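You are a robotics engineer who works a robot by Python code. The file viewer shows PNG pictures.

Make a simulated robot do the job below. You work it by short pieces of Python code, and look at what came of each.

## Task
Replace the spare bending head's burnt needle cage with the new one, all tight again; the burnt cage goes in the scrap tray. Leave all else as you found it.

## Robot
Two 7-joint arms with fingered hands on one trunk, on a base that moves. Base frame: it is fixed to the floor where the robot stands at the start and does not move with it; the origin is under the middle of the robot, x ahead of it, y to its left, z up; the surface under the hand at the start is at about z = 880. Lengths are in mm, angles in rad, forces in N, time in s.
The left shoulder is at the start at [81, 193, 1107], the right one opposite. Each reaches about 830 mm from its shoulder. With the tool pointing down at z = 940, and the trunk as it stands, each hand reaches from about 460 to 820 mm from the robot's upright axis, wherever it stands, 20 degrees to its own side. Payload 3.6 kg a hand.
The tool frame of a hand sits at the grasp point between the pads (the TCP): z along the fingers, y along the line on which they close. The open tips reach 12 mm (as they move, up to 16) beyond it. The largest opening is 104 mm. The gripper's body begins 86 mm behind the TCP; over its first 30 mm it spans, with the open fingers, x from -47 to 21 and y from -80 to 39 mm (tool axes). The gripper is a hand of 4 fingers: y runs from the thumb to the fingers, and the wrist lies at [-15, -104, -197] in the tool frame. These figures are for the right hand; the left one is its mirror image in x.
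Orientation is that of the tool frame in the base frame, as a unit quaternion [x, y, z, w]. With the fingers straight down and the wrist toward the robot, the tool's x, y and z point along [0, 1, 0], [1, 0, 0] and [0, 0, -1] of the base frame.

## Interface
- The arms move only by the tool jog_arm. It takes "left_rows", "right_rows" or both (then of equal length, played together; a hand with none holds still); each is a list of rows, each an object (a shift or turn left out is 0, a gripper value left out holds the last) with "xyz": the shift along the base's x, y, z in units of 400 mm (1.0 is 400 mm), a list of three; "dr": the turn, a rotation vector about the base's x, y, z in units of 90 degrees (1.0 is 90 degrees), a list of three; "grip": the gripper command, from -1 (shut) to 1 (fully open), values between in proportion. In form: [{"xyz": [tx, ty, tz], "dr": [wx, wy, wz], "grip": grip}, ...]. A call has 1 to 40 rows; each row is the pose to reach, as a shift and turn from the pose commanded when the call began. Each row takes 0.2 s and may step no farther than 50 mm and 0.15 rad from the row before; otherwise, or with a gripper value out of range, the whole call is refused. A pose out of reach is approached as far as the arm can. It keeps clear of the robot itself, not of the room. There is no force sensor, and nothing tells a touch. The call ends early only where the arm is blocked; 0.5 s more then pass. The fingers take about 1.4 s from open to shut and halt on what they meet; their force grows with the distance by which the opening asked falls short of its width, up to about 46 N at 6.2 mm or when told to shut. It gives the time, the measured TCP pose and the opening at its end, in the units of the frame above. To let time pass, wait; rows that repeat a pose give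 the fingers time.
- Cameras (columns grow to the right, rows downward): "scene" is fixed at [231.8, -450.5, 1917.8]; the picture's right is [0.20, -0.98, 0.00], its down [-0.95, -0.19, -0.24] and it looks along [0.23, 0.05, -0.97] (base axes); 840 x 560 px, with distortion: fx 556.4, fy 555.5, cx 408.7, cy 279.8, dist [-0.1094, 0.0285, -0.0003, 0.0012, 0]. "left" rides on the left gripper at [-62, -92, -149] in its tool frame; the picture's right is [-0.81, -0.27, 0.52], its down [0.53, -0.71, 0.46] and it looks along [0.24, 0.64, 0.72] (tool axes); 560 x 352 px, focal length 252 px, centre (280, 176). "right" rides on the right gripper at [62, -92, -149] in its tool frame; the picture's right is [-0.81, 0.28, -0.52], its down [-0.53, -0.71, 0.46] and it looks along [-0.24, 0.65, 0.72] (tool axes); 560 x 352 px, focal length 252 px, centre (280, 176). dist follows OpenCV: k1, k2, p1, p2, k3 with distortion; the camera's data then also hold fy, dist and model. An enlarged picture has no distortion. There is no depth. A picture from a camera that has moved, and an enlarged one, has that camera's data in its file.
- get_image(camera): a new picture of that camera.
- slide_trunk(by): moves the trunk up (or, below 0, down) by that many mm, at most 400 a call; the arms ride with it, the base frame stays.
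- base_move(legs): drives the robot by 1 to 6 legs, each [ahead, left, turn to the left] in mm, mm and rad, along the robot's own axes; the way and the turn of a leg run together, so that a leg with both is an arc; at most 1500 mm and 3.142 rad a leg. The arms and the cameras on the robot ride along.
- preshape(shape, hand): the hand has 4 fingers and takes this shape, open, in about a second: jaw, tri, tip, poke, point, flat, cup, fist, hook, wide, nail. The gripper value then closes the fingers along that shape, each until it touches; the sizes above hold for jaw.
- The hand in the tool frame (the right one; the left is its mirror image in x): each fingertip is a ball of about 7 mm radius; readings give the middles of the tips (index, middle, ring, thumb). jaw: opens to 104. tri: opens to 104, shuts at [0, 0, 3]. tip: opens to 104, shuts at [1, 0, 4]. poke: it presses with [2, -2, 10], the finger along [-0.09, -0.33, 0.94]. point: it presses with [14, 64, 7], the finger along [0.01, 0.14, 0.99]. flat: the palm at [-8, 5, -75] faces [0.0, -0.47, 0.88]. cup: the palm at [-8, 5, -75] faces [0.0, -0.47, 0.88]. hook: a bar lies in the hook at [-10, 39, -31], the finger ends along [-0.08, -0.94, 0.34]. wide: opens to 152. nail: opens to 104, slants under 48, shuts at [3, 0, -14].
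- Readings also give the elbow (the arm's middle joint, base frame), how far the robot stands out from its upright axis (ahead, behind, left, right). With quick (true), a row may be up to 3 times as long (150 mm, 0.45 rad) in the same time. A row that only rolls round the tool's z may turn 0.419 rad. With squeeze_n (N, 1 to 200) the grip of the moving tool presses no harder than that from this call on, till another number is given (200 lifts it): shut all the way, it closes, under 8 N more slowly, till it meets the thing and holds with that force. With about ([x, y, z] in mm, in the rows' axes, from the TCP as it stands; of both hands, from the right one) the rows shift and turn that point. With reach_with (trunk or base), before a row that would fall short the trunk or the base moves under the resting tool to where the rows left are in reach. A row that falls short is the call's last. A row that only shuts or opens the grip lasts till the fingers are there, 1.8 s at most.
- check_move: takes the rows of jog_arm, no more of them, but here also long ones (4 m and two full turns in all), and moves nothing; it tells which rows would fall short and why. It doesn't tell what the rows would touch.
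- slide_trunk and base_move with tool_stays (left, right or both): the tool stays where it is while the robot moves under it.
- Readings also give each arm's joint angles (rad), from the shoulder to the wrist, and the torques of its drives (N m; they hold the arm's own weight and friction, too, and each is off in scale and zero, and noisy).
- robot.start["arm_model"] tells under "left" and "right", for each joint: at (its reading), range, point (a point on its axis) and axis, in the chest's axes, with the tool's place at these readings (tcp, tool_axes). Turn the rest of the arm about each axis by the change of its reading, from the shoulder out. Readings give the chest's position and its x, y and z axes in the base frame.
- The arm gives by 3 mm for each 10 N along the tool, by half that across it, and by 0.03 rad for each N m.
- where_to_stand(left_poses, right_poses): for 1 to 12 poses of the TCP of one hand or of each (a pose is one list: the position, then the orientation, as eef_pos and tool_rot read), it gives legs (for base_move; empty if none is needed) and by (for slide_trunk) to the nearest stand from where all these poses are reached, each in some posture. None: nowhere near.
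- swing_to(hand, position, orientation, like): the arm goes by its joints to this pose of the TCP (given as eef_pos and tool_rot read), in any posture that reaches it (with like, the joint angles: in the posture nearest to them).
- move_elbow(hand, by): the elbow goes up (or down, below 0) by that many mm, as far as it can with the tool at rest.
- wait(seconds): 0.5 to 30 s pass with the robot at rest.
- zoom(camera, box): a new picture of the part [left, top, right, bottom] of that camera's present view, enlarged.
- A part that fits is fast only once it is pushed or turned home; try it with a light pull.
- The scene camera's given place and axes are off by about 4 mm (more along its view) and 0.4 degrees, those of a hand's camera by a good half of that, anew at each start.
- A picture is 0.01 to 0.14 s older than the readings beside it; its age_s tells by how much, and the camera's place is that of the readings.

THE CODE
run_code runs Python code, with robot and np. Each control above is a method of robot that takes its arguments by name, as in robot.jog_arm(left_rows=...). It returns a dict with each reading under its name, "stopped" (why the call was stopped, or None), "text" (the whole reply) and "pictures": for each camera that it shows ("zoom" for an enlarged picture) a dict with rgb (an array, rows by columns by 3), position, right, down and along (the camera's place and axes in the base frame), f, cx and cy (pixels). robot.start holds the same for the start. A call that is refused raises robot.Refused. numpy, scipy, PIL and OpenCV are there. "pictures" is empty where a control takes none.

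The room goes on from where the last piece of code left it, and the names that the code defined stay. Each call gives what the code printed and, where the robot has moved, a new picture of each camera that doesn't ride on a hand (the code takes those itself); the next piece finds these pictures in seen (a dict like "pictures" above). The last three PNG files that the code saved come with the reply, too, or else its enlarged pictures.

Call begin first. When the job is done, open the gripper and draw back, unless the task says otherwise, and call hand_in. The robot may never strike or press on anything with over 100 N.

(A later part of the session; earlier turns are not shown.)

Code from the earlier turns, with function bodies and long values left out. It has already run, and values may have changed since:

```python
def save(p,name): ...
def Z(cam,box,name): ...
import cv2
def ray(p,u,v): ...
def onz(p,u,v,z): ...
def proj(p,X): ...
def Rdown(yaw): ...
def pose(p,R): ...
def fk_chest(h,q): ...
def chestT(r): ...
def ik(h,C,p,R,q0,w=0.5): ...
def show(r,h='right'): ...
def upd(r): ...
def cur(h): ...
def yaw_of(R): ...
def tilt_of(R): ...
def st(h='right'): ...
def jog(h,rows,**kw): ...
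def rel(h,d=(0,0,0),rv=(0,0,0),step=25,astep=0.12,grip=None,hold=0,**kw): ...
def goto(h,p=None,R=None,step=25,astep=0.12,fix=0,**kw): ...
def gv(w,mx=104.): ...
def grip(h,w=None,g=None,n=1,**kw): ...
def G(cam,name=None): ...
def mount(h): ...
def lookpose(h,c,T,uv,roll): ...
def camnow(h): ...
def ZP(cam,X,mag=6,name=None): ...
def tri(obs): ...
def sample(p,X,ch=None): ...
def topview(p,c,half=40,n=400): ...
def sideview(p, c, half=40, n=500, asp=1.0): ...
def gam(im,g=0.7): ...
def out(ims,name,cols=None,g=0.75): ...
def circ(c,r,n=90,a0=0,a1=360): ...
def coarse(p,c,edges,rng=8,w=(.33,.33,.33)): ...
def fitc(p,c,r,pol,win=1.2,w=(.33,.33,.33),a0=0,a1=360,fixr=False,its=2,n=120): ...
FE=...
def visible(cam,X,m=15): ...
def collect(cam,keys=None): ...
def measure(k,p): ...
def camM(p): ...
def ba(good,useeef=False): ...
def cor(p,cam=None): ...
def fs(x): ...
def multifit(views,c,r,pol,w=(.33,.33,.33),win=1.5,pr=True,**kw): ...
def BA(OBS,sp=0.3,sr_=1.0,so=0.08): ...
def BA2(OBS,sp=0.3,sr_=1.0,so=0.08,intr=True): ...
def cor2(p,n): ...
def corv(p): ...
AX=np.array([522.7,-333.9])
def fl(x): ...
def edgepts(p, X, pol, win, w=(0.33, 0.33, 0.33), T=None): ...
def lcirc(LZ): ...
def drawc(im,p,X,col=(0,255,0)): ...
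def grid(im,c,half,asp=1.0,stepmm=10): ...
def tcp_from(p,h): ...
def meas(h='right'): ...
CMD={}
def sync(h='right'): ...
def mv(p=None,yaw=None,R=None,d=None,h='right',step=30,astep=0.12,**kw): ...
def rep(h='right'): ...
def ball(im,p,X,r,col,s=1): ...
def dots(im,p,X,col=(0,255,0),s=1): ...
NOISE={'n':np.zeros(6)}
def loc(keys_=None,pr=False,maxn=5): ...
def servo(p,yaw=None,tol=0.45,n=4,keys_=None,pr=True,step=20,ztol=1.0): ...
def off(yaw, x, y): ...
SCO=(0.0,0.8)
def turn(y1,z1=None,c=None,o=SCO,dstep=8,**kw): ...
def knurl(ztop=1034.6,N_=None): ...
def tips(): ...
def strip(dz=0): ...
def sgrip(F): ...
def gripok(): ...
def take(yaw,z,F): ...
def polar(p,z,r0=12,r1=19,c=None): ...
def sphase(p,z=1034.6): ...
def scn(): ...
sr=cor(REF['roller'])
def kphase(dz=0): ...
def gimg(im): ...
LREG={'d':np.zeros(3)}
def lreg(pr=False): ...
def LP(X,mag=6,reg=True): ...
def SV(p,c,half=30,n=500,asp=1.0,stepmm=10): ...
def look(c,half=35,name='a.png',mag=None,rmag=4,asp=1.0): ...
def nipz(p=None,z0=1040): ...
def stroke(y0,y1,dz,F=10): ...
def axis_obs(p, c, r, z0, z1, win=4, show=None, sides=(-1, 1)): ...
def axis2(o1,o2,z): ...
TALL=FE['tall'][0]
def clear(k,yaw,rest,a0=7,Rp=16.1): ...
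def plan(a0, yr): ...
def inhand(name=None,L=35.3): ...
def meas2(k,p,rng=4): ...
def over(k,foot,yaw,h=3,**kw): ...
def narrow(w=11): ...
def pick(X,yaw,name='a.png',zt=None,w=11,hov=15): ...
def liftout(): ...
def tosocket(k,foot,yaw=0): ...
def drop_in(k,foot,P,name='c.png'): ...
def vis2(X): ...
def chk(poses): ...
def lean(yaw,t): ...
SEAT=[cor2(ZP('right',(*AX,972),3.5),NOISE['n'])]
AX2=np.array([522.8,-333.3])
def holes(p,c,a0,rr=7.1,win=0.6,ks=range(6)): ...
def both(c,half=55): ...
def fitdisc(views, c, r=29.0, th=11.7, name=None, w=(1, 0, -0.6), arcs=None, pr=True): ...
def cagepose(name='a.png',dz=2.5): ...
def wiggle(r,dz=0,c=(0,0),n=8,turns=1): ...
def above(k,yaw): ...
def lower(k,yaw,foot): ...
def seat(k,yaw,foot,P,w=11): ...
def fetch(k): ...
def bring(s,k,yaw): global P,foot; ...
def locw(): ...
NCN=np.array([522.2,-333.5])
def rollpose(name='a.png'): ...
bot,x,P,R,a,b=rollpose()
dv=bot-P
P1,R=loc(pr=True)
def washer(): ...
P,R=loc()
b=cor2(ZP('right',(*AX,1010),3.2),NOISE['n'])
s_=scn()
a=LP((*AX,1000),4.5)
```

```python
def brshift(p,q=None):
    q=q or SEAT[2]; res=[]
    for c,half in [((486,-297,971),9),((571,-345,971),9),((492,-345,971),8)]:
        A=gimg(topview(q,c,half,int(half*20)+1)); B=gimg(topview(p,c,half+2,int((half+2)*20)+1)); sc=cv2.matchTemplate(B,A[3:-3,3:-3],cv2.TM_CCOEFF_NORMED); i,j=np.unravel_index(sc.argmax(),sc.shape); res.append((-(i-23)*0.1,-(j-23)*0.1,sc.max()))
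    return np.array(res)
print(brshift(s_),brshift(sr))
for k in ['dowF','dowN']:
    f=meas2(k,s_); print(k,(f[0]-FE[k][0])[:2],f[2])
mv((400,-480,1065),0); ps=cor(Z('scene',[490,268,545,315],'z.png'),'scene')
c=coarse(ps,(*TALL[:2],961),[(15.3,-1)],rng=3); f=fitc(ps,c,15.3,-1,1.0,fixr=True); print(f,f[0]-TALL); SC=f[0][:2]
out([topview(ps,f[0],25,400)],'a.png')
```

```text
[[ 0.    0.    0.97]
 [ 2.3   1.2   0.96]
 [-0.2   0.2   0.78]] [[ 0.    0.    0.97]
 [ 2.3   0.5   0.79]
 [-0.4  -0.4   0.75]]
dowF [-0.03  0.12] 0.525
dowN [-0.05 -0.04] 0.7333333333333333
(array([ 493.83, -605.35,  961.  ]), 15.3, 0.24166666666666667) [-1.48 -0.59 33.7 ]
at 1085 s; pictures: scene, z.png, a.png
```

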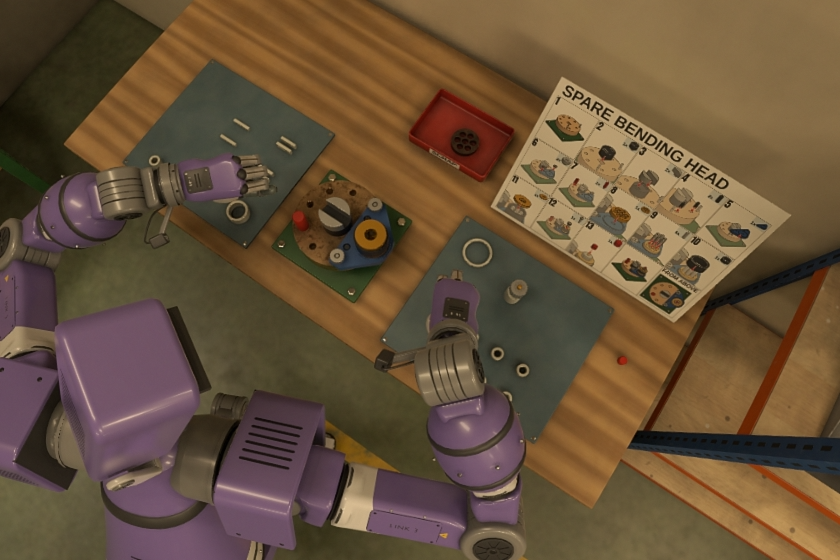

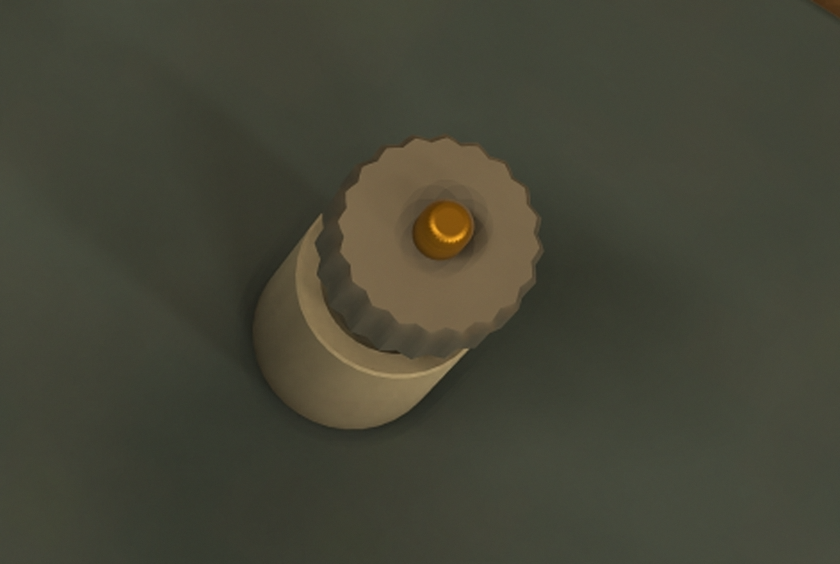

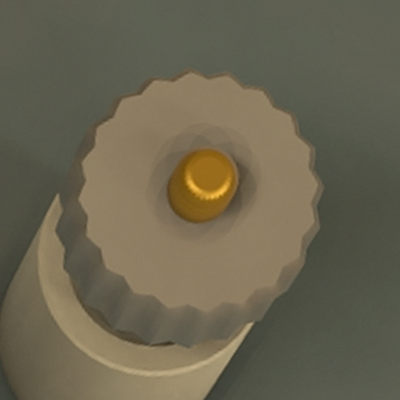

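```python
SC=np.array([494.9,-605.2]); grip('right',46,squeeze_n=5,n=2); mv((*SC,1040),15); servo(np.r_[SC,985]-off(15,*SCO),15,tol=1,n=2)
servo(np.r_[SC,957.8]-off(15,*SCO),15,tol=0.6,step=5); grip('right',33,n=2); grip('right',19,n=2); print(tips())
jog('right',[{'xyz':[0,0,0]}]*3,squeeze_n=10); upd(robot.wait(seconds=1.5)); print(tips())
a=cor(ZP('left',(*SC,945),5)); ims=[SV(a,(*SC,945),45,500)]; out(ims,'c.png')
assert gripok()
mv(d=(0,0,45),step=4); print(tips()); mv(d=(0,0,102),step=15); mv(np.r_[AX2,1105]-off(15,*SCO),step=20); print(tips())
def screwpose(name='a.png'):
    P,R=loc(); c=P+R.apply([0,0.8,0]); a=LP(c+[0,0,-42],4.2); b=cor2(ZP('right',c+[0,0,-50],6),NOISE['n'])
    o1=axis_obs(a,c,9.5,c[2]-42,c[2]-16,win=5); o1t=axis_obs(a,c,5.65,c[2]-65,c[2]-51,win=6)
    o2=axis_obs(b,c,9.5,c[2]-46,c[2]-30,win=4,sides=(-1,)); o2t=axis_obs(b,c,5.65,c[2]-68,c[2]-57,win=4)
    for o in (o1,o1t,o2,o2t): print('  o %.2f sl %.3f zm %.1f sc %.2f'%(o['o'],o['sl'],o['zm']-c[2],o['sc']))
    xt,_=axis2(dict(o1t,sl=0),dict(o2t,sl=0),0); print('tip in hand',R.inv().apply(np.r_[xt,c[2]-60]-P))
    out([SV(a,c+[0,0,-42],40,550),SV(b,c+[0,0,-42],40,550)],name); return R.inv().apply(np.r_[xt,c[2]-60]-P)
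tipo=screwpose()
```

```text
servo [ 494.13 -605.41  985.  ] err [ 0.01 -0.36  0.73] its 1 yaw 15.0 [-0.03 -0.2 ] ['n1', 'ring'] res 0.02
servo [ 494.13 -605.41  957.8 ] err [-0.29  0.41 -0.13] its 2 yaw 15.0 [-0.01 -0.26] ['n1', 'ring'] res 0.01
w 26.4 i [ 8.  20.1  4.5] m [-9.3 19.4  2.7] t [ -0.4 -21.2   3.7]
w 26.0 i [ 9.1 19.3  4.5] m [-9.  20.3  4.1] t [  0.2 -19.9   3. ]
w 25.9 i [ 9.1 19.3  4.5] m [-9.  20.3  4.1] t [  0.2 -19.9   3. ]
w 25.9 i [ 9.1 19.3  4.5] m [-9.  20.3  4.1] t [  0.2 -19.9   3. ]
  o -0.35 sl -0.010 zm -29.0 sc 0.54
  o -0.10 sl 0.000 zm -58.0 sc 0.56
  o -0.35 sl -0.030 zm -38.0 sc 0.25
  o 0.10 sl 0.005 zm -62.5 sc 0.40
tip in hand [ 0.06  1.05 60.  ]
at 1104 s; pictures: scene, c.png, a.png
```

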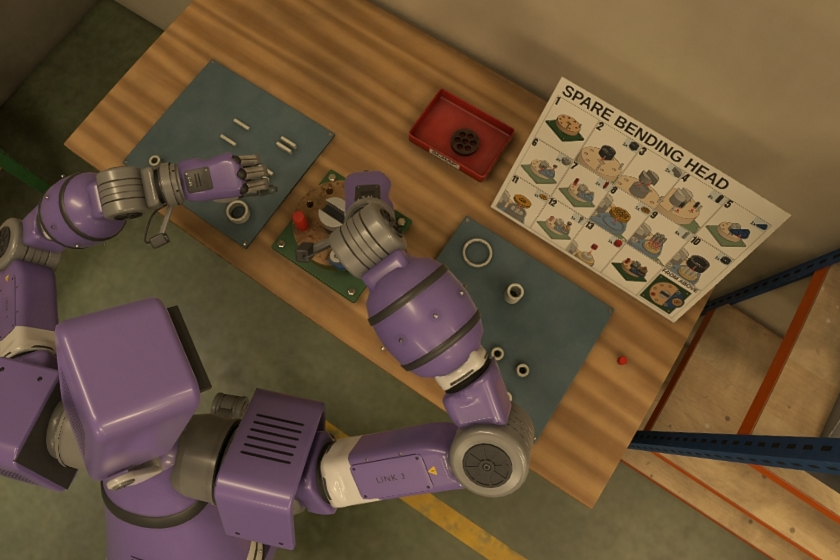

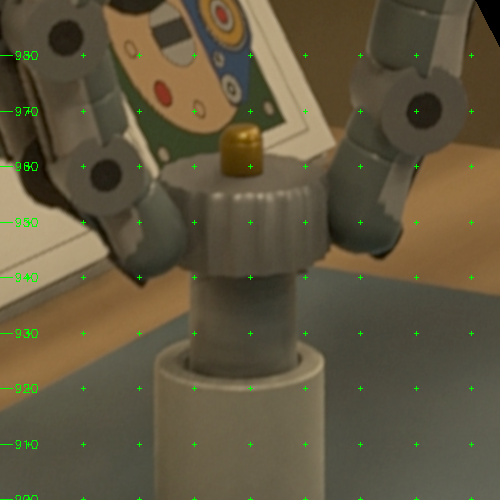

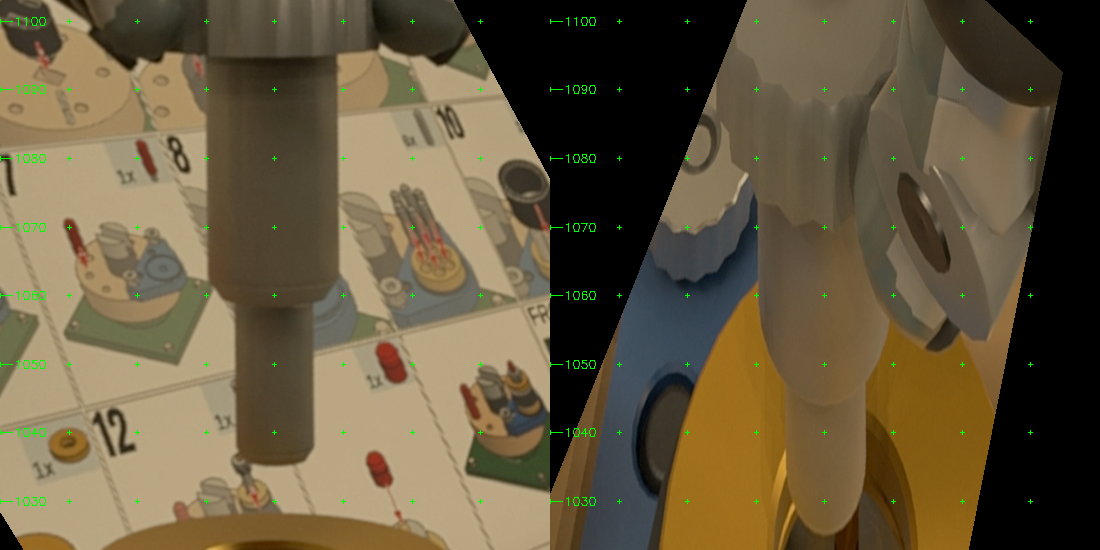

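```python
SO=(0.05,1.0); AX3=np.array([522.7,-333.25])
servo(np.r_[522.3,-333.1,1090]-off(15,*SO),15,tol=0.8,step=5,n=2); servo(np.r_[522.3,-333.1,1069]-off(15,*SO),15,tol=0.5,step=4,n=5)
mv(d=(0.1,0,-8),step=1.5); P,R=loc(pr=True); print(tips())
if (P-CMD['right'][0])[2]<2:
    servo(np.r_[AX3,1056]-off(15,*SO),15,tol=0.6,step=2,n=3)
    mv(d=(0,0,-9),step=1.5); P,R=loc(pr=True); print(tips())
a,b=look((*AX2,1030),42,'a.png',rmag=3)
```

```text
servo [ 521.35 -333.41 1090.  ] err [-0.02  0.44 -0.26] its 1 yaw 14.9 [-0.   -0.14] ['nutN', 'dowN'] res 0.08
servo [ 521.35 -333.41 1069.  ] err [ 0.39  0.69 -1.04] its 5 yaw 14.9 [ 0.   -0.19] ['nutN', 'dowN'] res 0.13
loc [ 521.38 -332.78 1060.72] -cmd [-0.07  0.63 -0.28] yaw 14.89 [ 0.04 -0.2 ] ['nutN', 'dowN'] res 0.08 | raw cam [ 0.02 -0.49 -0.3 ] eef [-0.58 -0.22 -1.22]
w 23.6 i [ 7.6 19.1  3.5] m [-9.1 19.3  4.5] t [  0.6 -20.4   3.3]
servo [ 521.75 -333.56 1056.  ] err [0.   0.5  0.32] its 0 yaw 14.9 [-0.01 -0.09] ['nutN', 'dowN'] res 0.10
loc [ 522.24 -332.39 1046.95] -cmd [ 0.49  1.17 -0.05] yaw 14.91 [-0.04 -0.13] ['nutN', 'dowN'] res 0.13 | raw cam [-0.32  0.52 -0.62] eef [-0.54  0.09 -0.35]
w 23.7 i [ 7.6 19.1  3.5] m [-9.1 19.3  4.5] t [ -1.  -19.6   3.1]
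at 1114 s; pictures: scene, a.png
```

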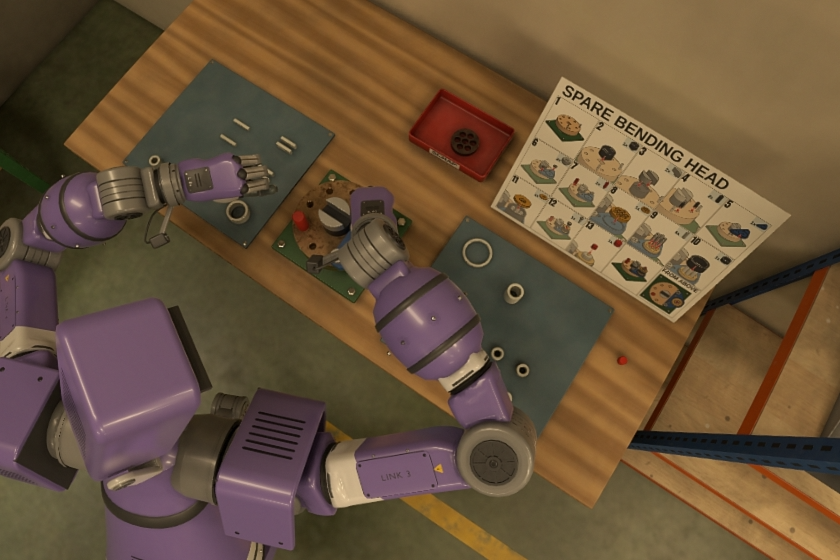

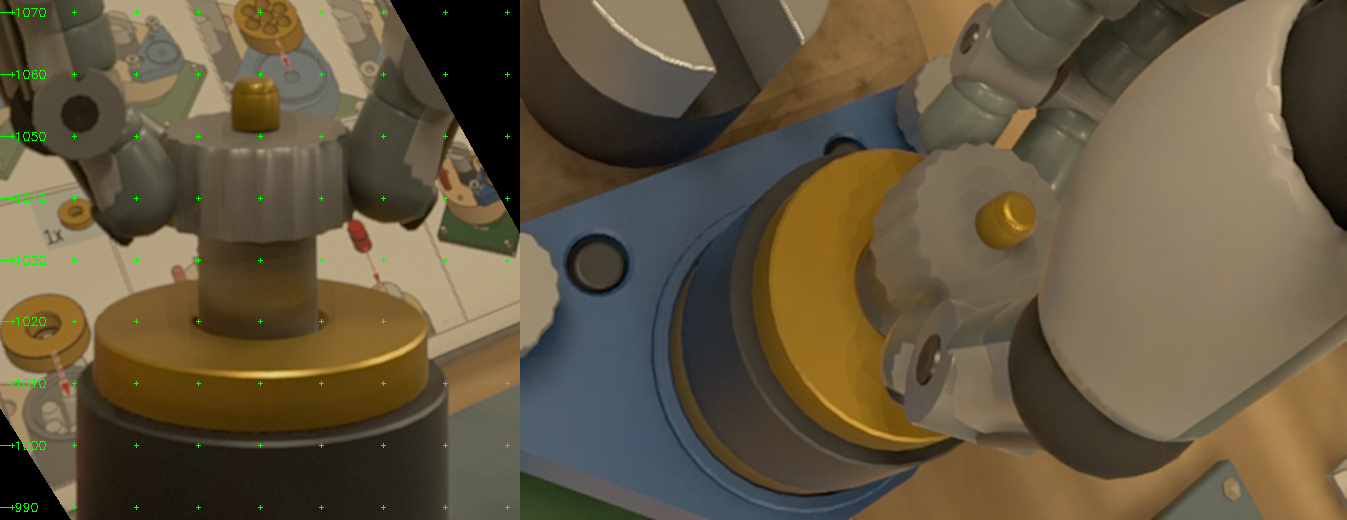

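```python
CMD['right'][0]+=np.array([0.2,0.7,0]); mv(np.r_[AX3,1037.3]-off(15,*SO),step=1.5); P,R=loc(pr=True); print(tips(),nipz(z0=1047))
turn(-40,z1=1036.8,dstep=5); P,R=loc(pr=True); print(tips()); grip('right',42,n=2); turn(15); hs2=[nipz(z0=1047)]; print(hs2)
a,b=look((*AX2,1035),35,'a.png',rmag=3)
```

```text
loc [ 522.3  -333.33 1037.31] -cmd [0.55 0.23 0.01] yaw 15.02 [ 0.03 -0.17] ['nutN', 'dowN'] res 0.11 | raw cam [-0.05 -0.22 -0.45] eef [-1.4  -0.37  1.79]
w 24.7 i [ 7.6 19.1  3.5] m [-9.1 19.3  4.5] t [  0.2 -20.    3.4] (np.float64(1049.3), np.float64(1041.3))
loc [ 522.22 -332.53 1037.47] -cmd [0.31 0.31 0.67] yaw -39.83 [-0.14 -0.06] ['nutN', 'dowN', 'nutF', 'dowF'] res 0.26 | raw cam [-0.28 -0.56  0.62] eef [-0.62 -0.47 -0.17]
w 24.3 i [ 8.7 19.1  3.7] m [-8.6 20.5  3.1] t [ -0.9 -20.3   2. ]
[(np.float64(1049.1), np.float64(1041.0))]
at 1122 s; pictures: scene, a.png
```

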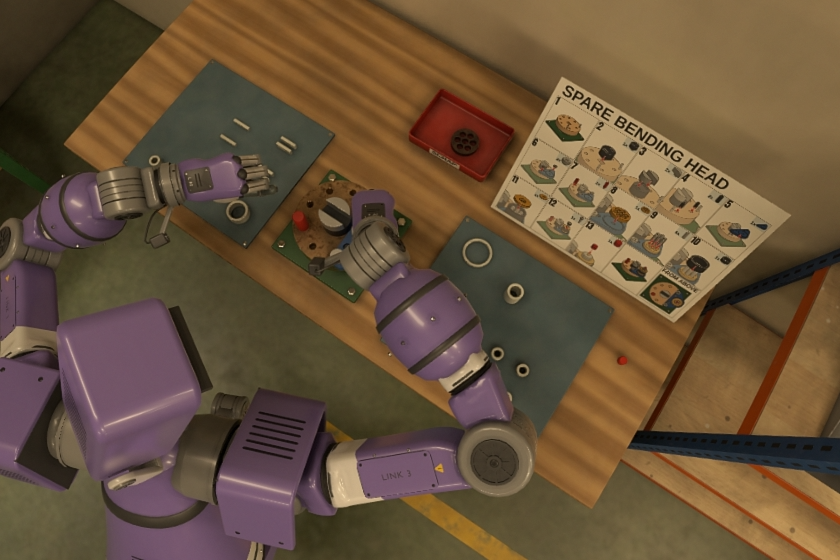

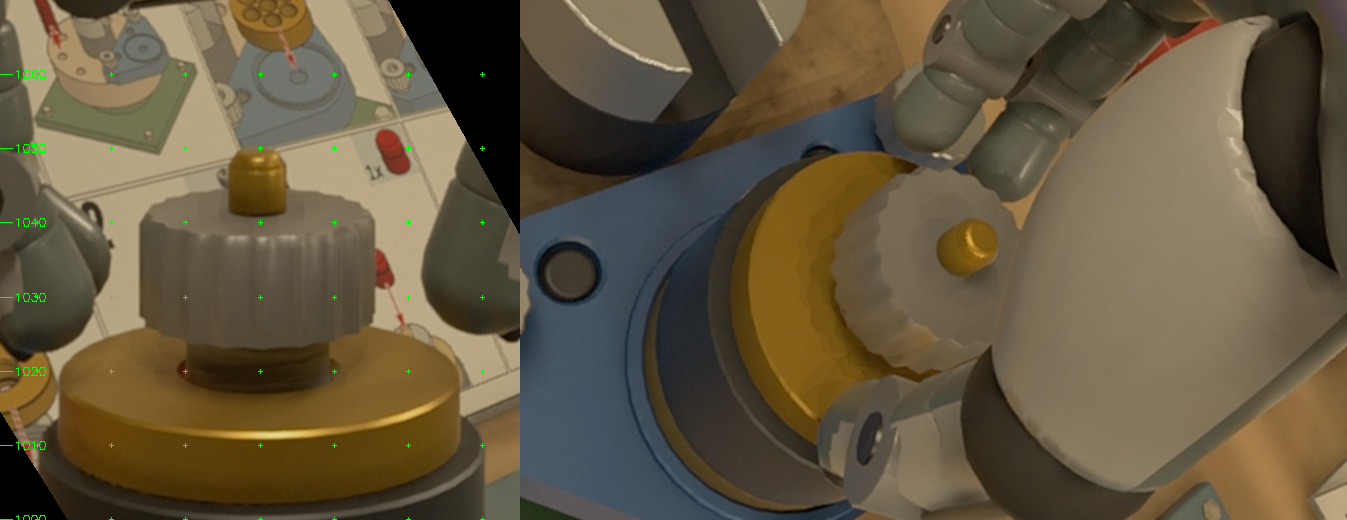

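```python
AX0=AX.copy(); AX=np.array([522.75,-333.4])
def cw(y0,y1,dz,F=10):
    turn(y0,dstep=8)
    ok=take(y0,1032.5+dz,F)
    if not ok: print('bad grip',tips()); grip('right',42); return False
    z0=CMD['right'][0][2]
    for i in range(1,4):
        turn(y0+(y1-y0)*i/3,z1=z0-0.6*i/3,dstep=6)
        if not gripok(): print('slip',tips()); grip('right',42); return False
    s=tips(); P,R=loc(); print('end %.1f'%yaw_of(R),P-CMD['right'][0],s); grip('right',42); mv(d=(0,0,0.6)); return True
for i in range(6):
    dz=hs2[-1][0]-1042.6
    if not cw(70,-40,dz-0.8): break
    turn(15); hs2.append(nipz(z0=1040+dz)); print(hs2[-1],LREG['q'])
    if hs2[-2][0]-hs2[-1][0]<0.25: break
a,b=look((*AX,1030),35,rmag=3)
```

```text
end -39.8 [-0.18  0.32  1.13] w 24.9 i [ 8.8 18.9  3.6] m [-9.2 19.8  4.7] t [  0.2 -20.2   3.2]
(np.float64(1048.6), np.float64(1040.5)) 0.84392613
end -40.1 [-0.19  0.07 -0.37] w 24.8 i [10.1 19.4  3.9] m [-8.9 19.6  4. ] t [  0.9 -19.6   3.1]
(np.float64(1048.1), np.float64(1040.0)) 0.84569395
end -39.6 [-1.06 -0.75  0.5 ] w 25.8 i [ 8.  20.2  3.8] m [-9.4 19.1  3. ] t [  0.6 -19.9   2.9]
(np.float64(1047.6), np.float64(1039.6)) 0.8509806
end -40.1 [-0.58 -0.19 -0.01] w 24.7 i [ 9.4 18.7  4.2] m [-8.3 19.4  4.4] t [ -0.1 -19.6   2.8]
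(np.float64(1047.1), np.float64(1038.9)) 0.85282445
end -39.9 [ 0.5  -0.25  0.58] w 24.8 i [ 9.3 18.3  3.7] m [-8.8 18.9  3.5] t [ -1.2 -20.8   2.9]
(np.float64(1046.5), np.float64(1038.5)) 0.8366668
end -40.2 [-0.84 -0.74  0.04] w 25.0 i [ 9.5 20.   4.2] m [-9.3 19.8  4. ] t [  0.7 -20.4   3.7]
(np.float64(1046.0), np.float64(1037.9)) 0.8468974
at 1214 s; pictures: scene, a.png
```

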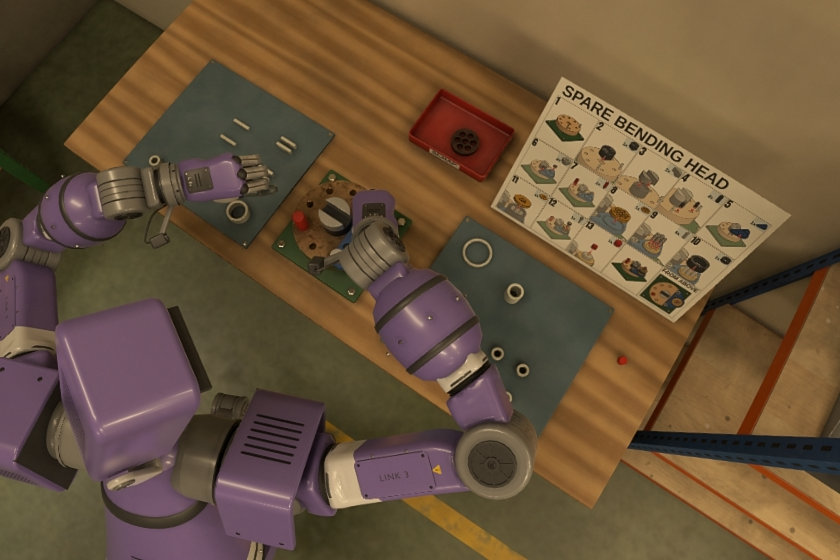

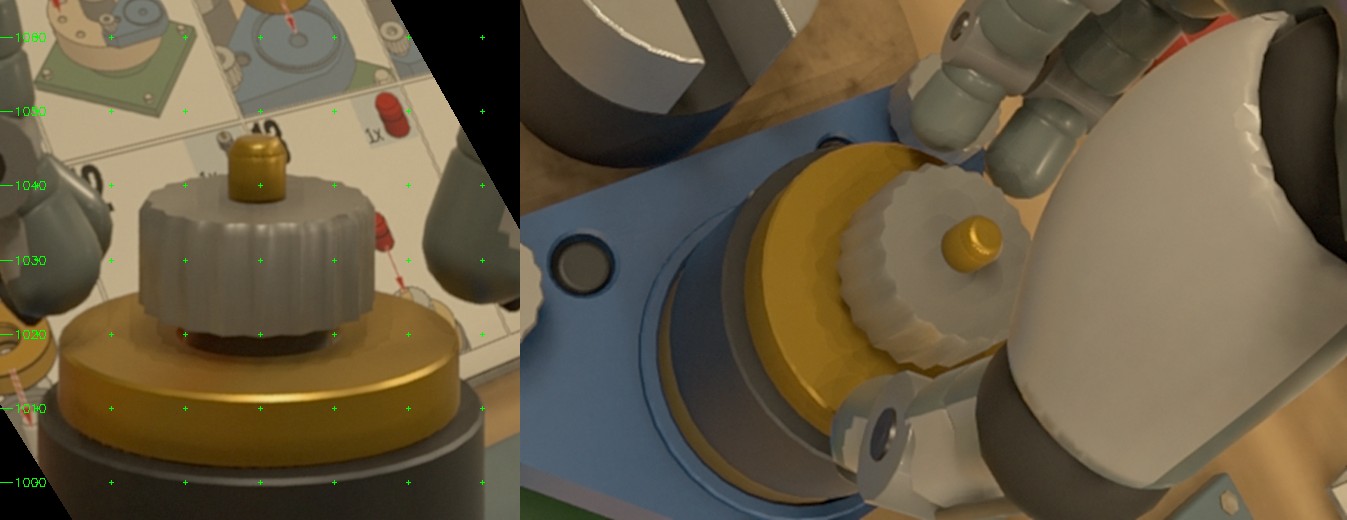

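```python
rep()
for i in range(6):
    dz=hs2[-1][0]-1042.6
    if dz<0.65: break
    if not cw(70,-40,max(dz-0.8,0.3)): break
    turn(15); hs2.append(nipz(z0=1040+dz)); print(hs2[-1],LREG['q'])
    if hs2[-2][0]-hs2[-1][0]<0.25: break
a,b=look((*AX,1030),35,rmag=3)
```

```text
t 1213.6 cmd [ 521.98 -333.61 1035.6 ] cam-cmd [-0.38  0.6   0.67] eef-cmd [-0.08 -0.19  0.2 ] yaw 14.9 tilt [-0.23  0.07] w 41.7 idx [ 8.2 27.4  4.5] th [  0.1 -28.4   2.7] q [-0.04  1.96  0.92  2.13  1.61 -1.1   0.67]
end -39.8 [-1.01  0.91 -0.47] w 25.2 i [ 8.5 19.9  4.6] m [-9.7 20.1  3.9] t [  0.9 -18.9   2.4]
(np.float64(1045.5), np.float64(1037.4)) 0.8460259
end -40.1 [-0.52 -0.24 -0.88] w 24.3 i [ 9.8 19.4  4.5] m [-8.6 20.4  4. ] t [  0.5 -20.1   3.4]
(np.float64(1045.0), np.float64(1036.8000000000002)) 0.84593534
end -39.8 [-0.89  0.4   0.18] w 25.3 i [10.7 19.8  3.8] m [-9.  21.1  3.3] t [  0.5 -20.5   2.5]
(np.float64(1044.4), np.float64(1036.3000000000002)) 0.8380097
end -40.1 [-0.77 -0.59  0.02] w 23.9 i [ 8.5 20.1  4. ] m [-9.  19.9  5.3] t [  0.4 -20.6   3.2]
(np.float64(1043.9), np.float64(1035.9)) 0.8641471
end -40.1 [-0.76 -0.32 -0.05] w 24.7 i [ 9.5 18.7  3.8] m [-9.2 19.8  2.8] t [  0.2 -19.7   2.6]
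(np.float64(1043.4), np.float64(1035.3000000000002)) 0.8450014
end -40.0 [-0.65  0.09  0.16] w 26.4 i [10.4 19.   3.9] m [-8.8 20.3  3.7] t [  0.1 -20.5   2. ]
(np.float64(1042.9), np.float64(1034.8000000000002)) 0.8542227
at 1306 s; pictures: scene, a.png
```

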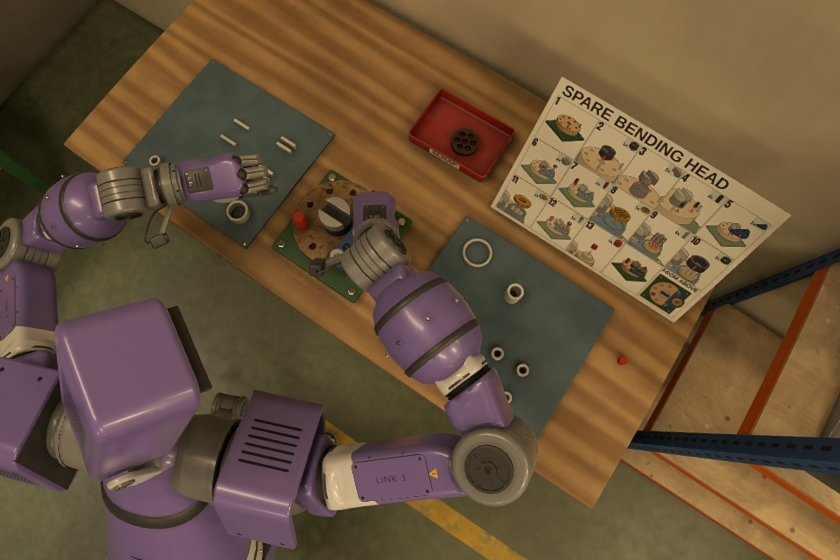

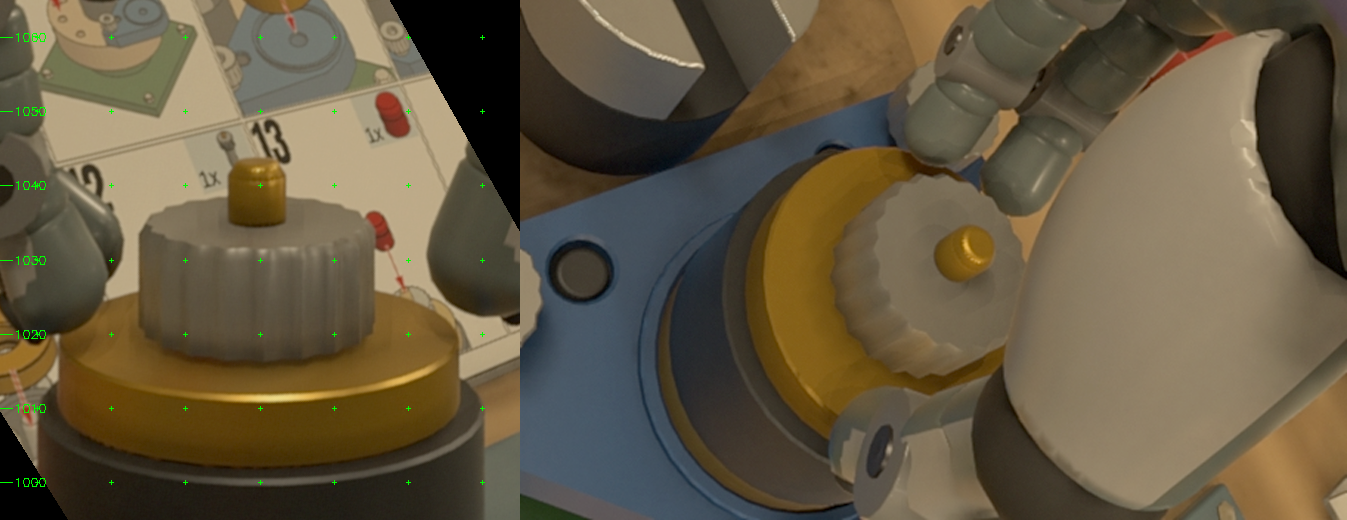

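```python
def tighten(y0,y1,F,stp=7,z=1032.4):
    turn(y0); ok=take(y0,z,F); print(ok,tips())
    if not ok: grip('right',42); return
    k=kphase(); ph=k[2]; tot=0; print('%.2f ph %.1f a %.2f'%k[1:4]); ims=[k[4]]
    for y in np.arange(y0-stp,y1-0.1,-stp):
        turn(y,dstep=3.5); k=kphase(); d=(k[2]-ph+stp*0.6+9.475)%18.95-9.475-stp*0.6
        if k[3]>0.25: ph=k[2]; tot+=d
        e=k[0]-CMD['right'][0]; print('%d lag %.2f ph %.1f a %.2f tot %.1f'%(y,k[1]-y,k[2],k[3],tot),e,tips()); ims.append(k[4])
        if not gripok() or np.linalg.norm(e)>3.2: break
    out(ims,'a.png',6); grip('right',42,n=2)
tighten(56,-35,18)
```

```text
True w 24.3 i [ 9.1 19.   3.8] m [-9.8 19.   4. ] t [  0.2 -20.1   3.2]
55.98 ph 14.4 a 0.27
49 lag -0.03 ph 11.6 a 0.35 tot -2.7 [ 0.25 -0.35  0.08] w 23.6 i [ 9.1 19.   3.8] m [-9.8 19.   4. ] t [  0.2 -20.1   3.2]
42 lag -0.04 ph 2.6 a 0.28 tot -11.8 [-0.02 -0.52  0.01] w 23.6 i [ 9.1 19.   3.8] m [-9.8 19.   4. ] t [  0.2 -20.1   3.2]
35 lag -0.04 ph 13.3 a 0.32 tot -20.0 [-0.29 -0.3   0.16] w 23.7 i [ 9.1 19.   3.8] m [-9.8 19.   4. ] t [  0.2 -20.1   3.2]
28 lag -0.14 ph 4.8 a 0.24 tot -20.0 [-0.1  -0.55 -0.36] w 23.7 i [ 9.1 19.   3.8] m [-9.8 19.   4. ] t [ -0.4 -19.2   3.2]
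21 lag 0.09 ph 2.9 a 0.33 tot -30.5 [-0.5  -0.79  0.26] w 23.7 i [ 9.1 19.   3.8] m [-9.8 19.   4. ] t [ -0.4 -19.2   3.2]
14 lag -0.31 ph 6.5 a 0.32 tot -26.9 [ 0.16 -1.03 -1.2 ] w 23.5 i [ 9.1 19.   3.8] m [-9.8 19.   4. ] t [  2.3 -20.1   2.8]
7 lag 0.16 ph 0.5 a 0.34 tot -32.8 [-0.22 -0.74 -0.87] w 23.5 i [ 9.1 19.   3.8] m [-9.8 19.   4. ] t [  1.3 -18.6   4.2]
0 lag 0.21 ph 12.8 a 0.32 tot -39.5 [-0.37 -0.35 -0.34] w 22.9 i [ 9.1 19.   3.8] m [-9.8 19.   4. ] t [  1.3 -18.6   4.2]
-7 lag 0.27 ph 7.2 a 0.31 tot -45.1 [-0.39 -0.28 -0.57] w 22.9 i [ 9.1 19.   3.8] m [-9.8 19.   4. ] t [  1.  -19.6   3.2]
-14 lag 0.45 ph 3.4 a 0.35 tot -48.9 [-0.57  0.14 -0.35] w 23.1 i [ 9.1 19.   3.8] m [-8.8 21.   4.5] t [ -1.4 -18.7   3.4]
-21 lag 0.16 ph 17.6 a 0.49 tot -53.7 [-0.31  0.41 -0.38] w 22.8 i [ 9.1 19.   3.8] m [-8.8 21.   4.5] t [ -1.4 -19.5   3. ]
-28 lag 0.83 ph 13.2 a 0.46 tot -58.1 [-0.2   0.57 -0.32] w 22.4 i [ 9.1 19.   3.8] m [-8.8 21.   4.5] t [ -1.4 -19.5   3. ]
-35 lag 0.57 ph 12.2 a 0.30 tot -59.0 [-0.08  1.36 -0.36] w 22.3 i [ 8.9 18.6  4.4] m [-8.8 21.   4.5] t [ -0.6 -19.    2.4]
at 1325 s; pictures: scene, a.png
```

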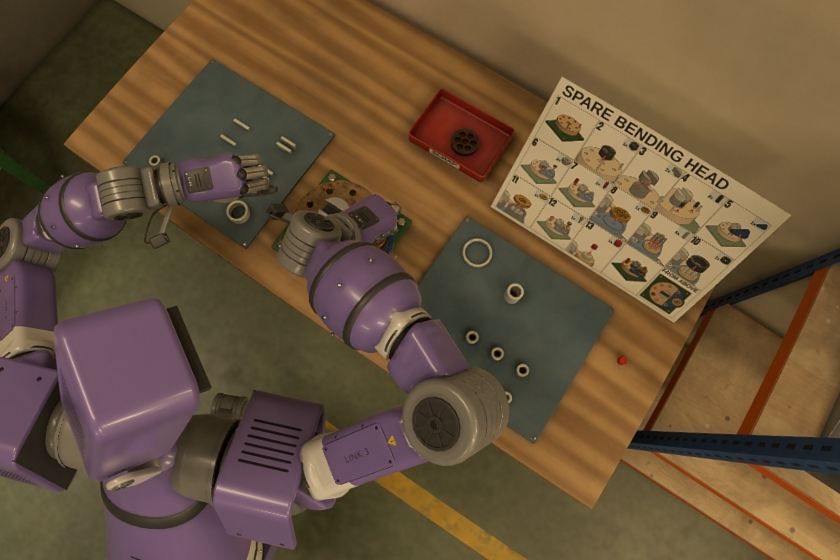

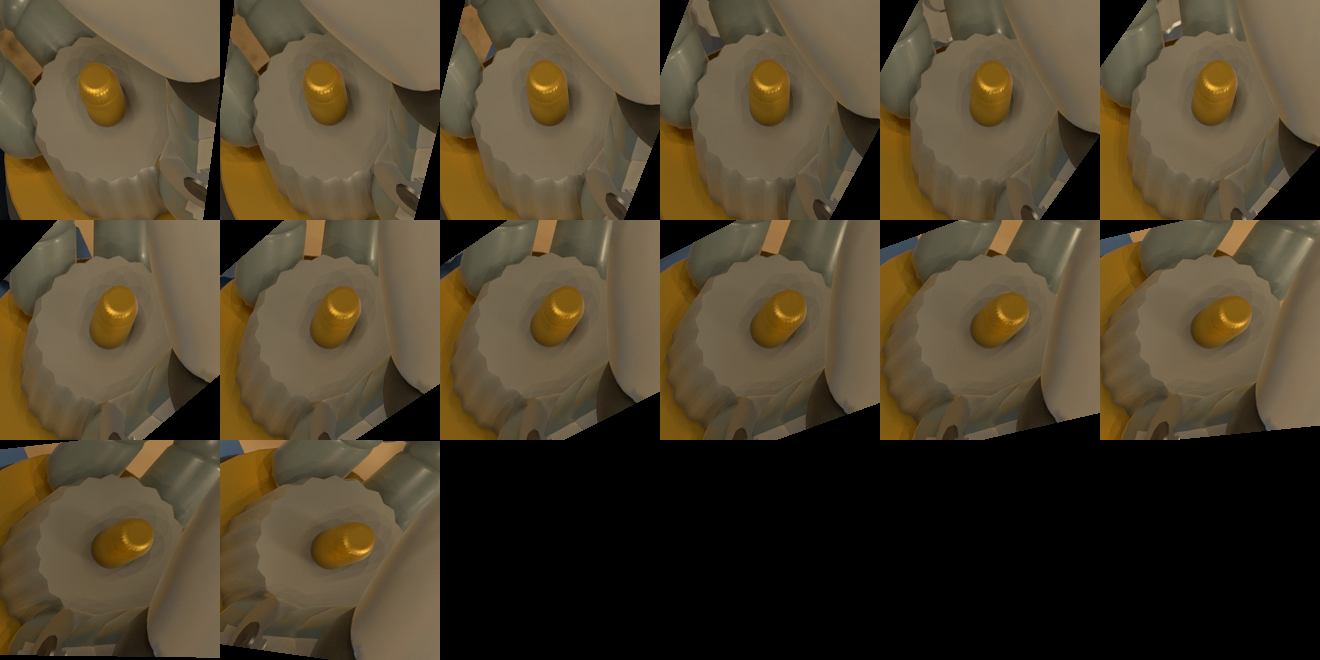

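```python
turn(15)
servo(np.r_[AX,1032.4]-off(15,*SCO),15,step=8,tol=0.7,ztol=0.6)
print('nip',nipz())
k=kphase(); print(k[1:4])
tighten(25,-10,28,stp=5)
turn(15); k=kphase(); print(k[1:4]); print('nip',nipz())
```

```text
servo [ 521.98 -333.61 1032.4 ] err [ 0.24  0.67 -0.22] its 4 yaw 14.9 [-0.13 -0.2 ] ['nutN', 'dowN'] res 0.06
nip (np.float64(1042.5), np.float64(1034.4))
(np.float64(14.940600605211449), np.float64(8.805077033043673), np.float64(0.39142223053834346))
True w 21.0 i [ 8.1 18.4  3.9] m [-9.8 17.7  4.5] t [ -0.1 -20.4   3.2]
24.95 ph 5.8 a 0.49
20 lag 0.25 ph 4.9 a 0.17 tot 0.0 [ 0.    1.64 -0.98] w 21.0 i [ 8.1 16.8  3.7] m [-9.2 19.8  4.4] t [ -2.1 -20.2   2.7]
15 lag 0.57 ph 4.1 a 0.08 tot 0.0 [-0.1   1.41  0.05] w 20.2 i [ 8.1 16.8  3.7] m [-8.2 19.4  3.9] t [ -3.  -20.1   3.6]
10 lag 0.67 ph 12.8 a 0.11 tot 0.0 [-0.19  1.61  0.03] w 20.2 i [ 8.1 16.8  3.7] m [-9.2 18.8  4. ] t [ -1.3 -19.9   3.2]
5 lag 0.78 ph 7.1 a 0.26 tot 1.3 [ 0.03  1.96 -0.45] w 20.6 i [ 8.1 16.8  3.7] m [-8.8 20.   3.8] t [  0.5 -19.3   3.6]
0 lag 0.87 ph 2.0 a 0.37 tot -3.8 [ 0.07  2.14 -0.38] w 20.6 i [ 8.1 16.8  3.7] m [-8.8 20.   3.8] t [  0.5 -19.3   3.6]
-5 lag 0.86 ph 16.4 a 0.42 tot -8.4 [ 0.27  2.64 -0.4 ] w 20.6 i [ 9.4 15.8  3. ] m [-8.8 20.   3.8] t [  0.4 -19.2   2. ]
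-10 lag 1.30 ph 13.8 a 0.42 tot -11.0 [ 0.47  3.29 -0.41] w 20.6 i [ 9.4 15.8  3. ] m [-8.8 20.   3.8] t [ -1.8 -18.6   1.9]
(np.float64(14.863411305087773), np.float64(12.639567946223437), np.float64(0.2774205651606225))
nip (np.float64(1042.4), np.float64(1034.3))
at 1343 s; pictures: scene, a.png
```

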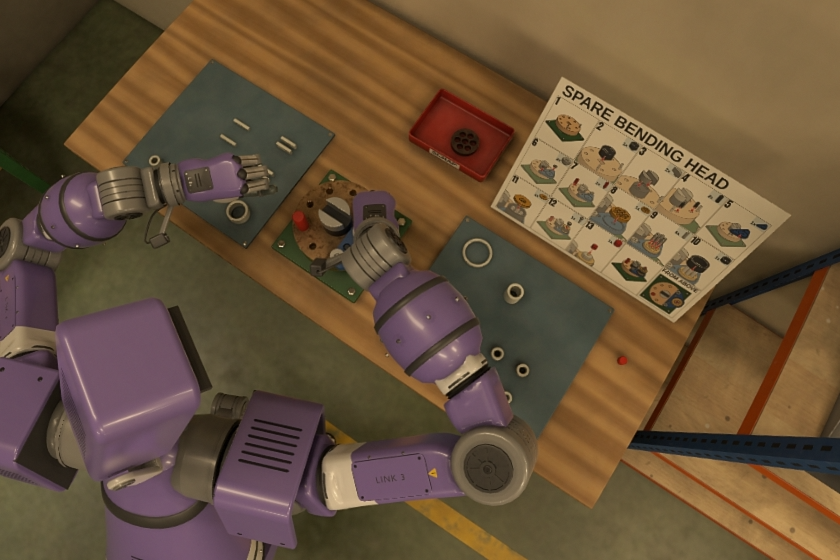

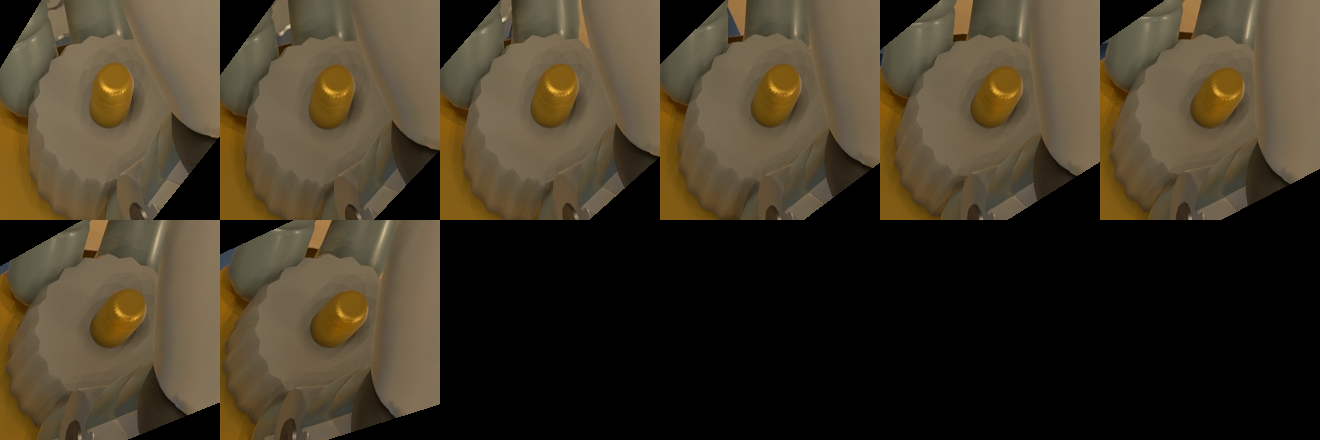

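```python
def kv():
    P,R=loc(); p=cor2(ZP('right',(*AX,1030),6),NOISE['n']); return topview(p,(*AX,1034.6),20,500)
A=kv(); k0=kphase(); print(k0[1:4])
tighten(5,-25,30,stp=5)
turn(15); k=kphase(); print(k[1:4]); print('nip',nipz()); B=kv()
out([A,B],'b.png')
```

```text
(np.float64(14.863473802242028), np.float64(12.690484347099925), np.float64(0.27880773367455547))
True w 22.5 i [ 8.3 18.2  4.2] m [-9.8 20.2  3.9] t [  0.2 -19.9   2.6]
5.17 ph 16.4 a 0.16
0 lag 0.21 ph 15.9 a 0.29 tot -0.5 [-0.62  2.13 -0.47] w 22.3 i [ 8.3 18.2  4.2] m [-10.2  20.4   3. ] t [ -2.8 -18.5   2. ]
-5 lag 0.36 ph 14.0 a 0.49 tot -2.4 [-0.14  1.6  -0.48] w 21.5 i [10.2 17.3  2.7] m [-8.  19.   3.4] t [ -3.1 -18.2   2.2]
-10 lag 0.57 ph 12.5 a 0.37 tot -4.0 [ 0.01  1.63 -0.36] w 20.7 i [10.2 17.3  2.7] m [-7.6 20.2  2.9] t [ -4.4 -18.7   2.1]
-15 lag 0.64 ph 11.6 a 0.16 tot -4.0 [-0.04  1.45 -0.32] w 20.6 i [10.2 17.3  2.7] m [-7.6 20.2  2.9] t [ -4.  -18.1   2. ]
-20 lag -0.12 ph 5.2 a 1.02 tot -11.2 [ 7.29 -3.26 -0.38] w 17.8 i [ 8.7 12.3  1.8] m [-9.1 13.8  2.5] t [ 15.6  11.  -10.2]
(np.float64(14.97581605884941), np.float64(4.006338385690652), np.float64(0.21543615609201144))
nip (np.float64(1042.4), np.float64(1034.3))
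at 1358 s; pictures: scene, a.png, b.png
```

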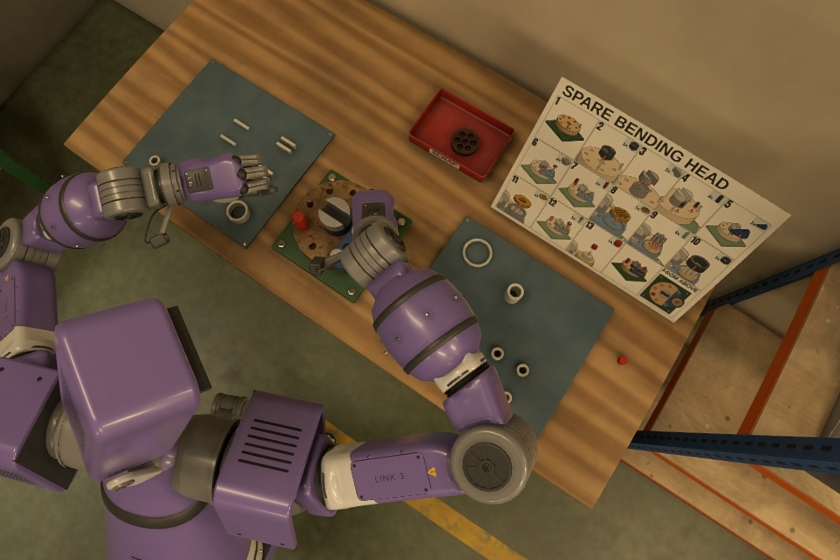

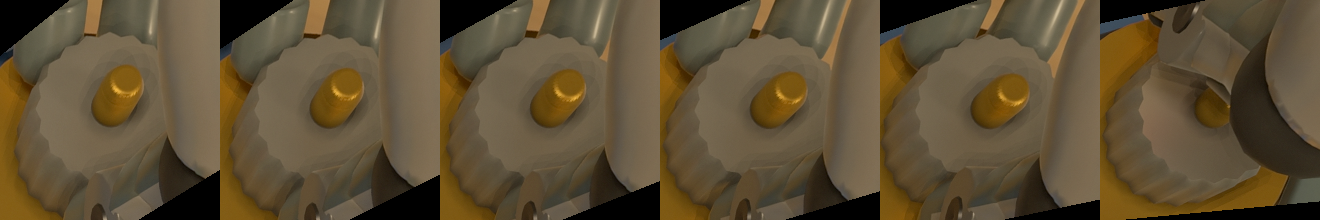

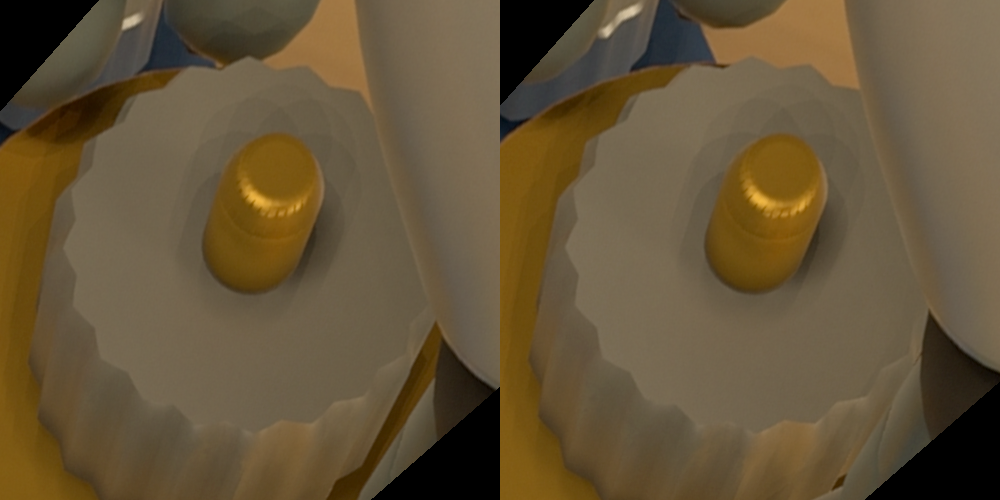

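```python
rep()
mv(d=[0,0,70]); mv((500,-470,1100),15)
for i in range(3):
    p=scn(); print(sphase(p))
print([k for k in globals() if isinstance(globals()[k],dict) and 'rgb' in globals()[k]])
import os; print(sorted(os.listdir('.')))
```

```text
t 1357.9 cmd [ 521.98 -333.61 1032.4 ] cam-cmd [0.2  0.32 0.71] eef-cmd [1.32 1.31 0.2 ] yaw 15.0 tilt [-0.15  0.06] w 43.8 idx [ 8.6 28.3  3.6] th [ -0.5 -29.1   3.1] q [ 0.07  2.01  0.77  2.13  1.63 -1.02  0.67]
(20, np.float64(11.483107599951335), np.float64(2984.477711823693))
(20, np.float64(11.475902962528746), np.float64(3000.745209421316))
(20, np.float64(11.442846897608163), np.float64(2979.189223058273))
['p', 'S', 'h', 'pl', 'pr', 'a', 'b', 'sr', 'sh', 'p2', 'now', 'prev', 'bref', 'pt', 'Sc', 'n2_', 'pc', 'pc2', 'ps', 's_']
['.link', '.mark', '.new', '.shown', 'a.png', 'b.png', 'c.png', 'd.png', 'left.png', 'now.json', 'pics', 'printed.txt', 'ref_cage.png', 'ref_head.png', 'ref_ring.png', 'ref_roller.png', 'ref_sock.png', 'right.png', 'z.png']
at 1360 s; pictures: scene, z.png
```

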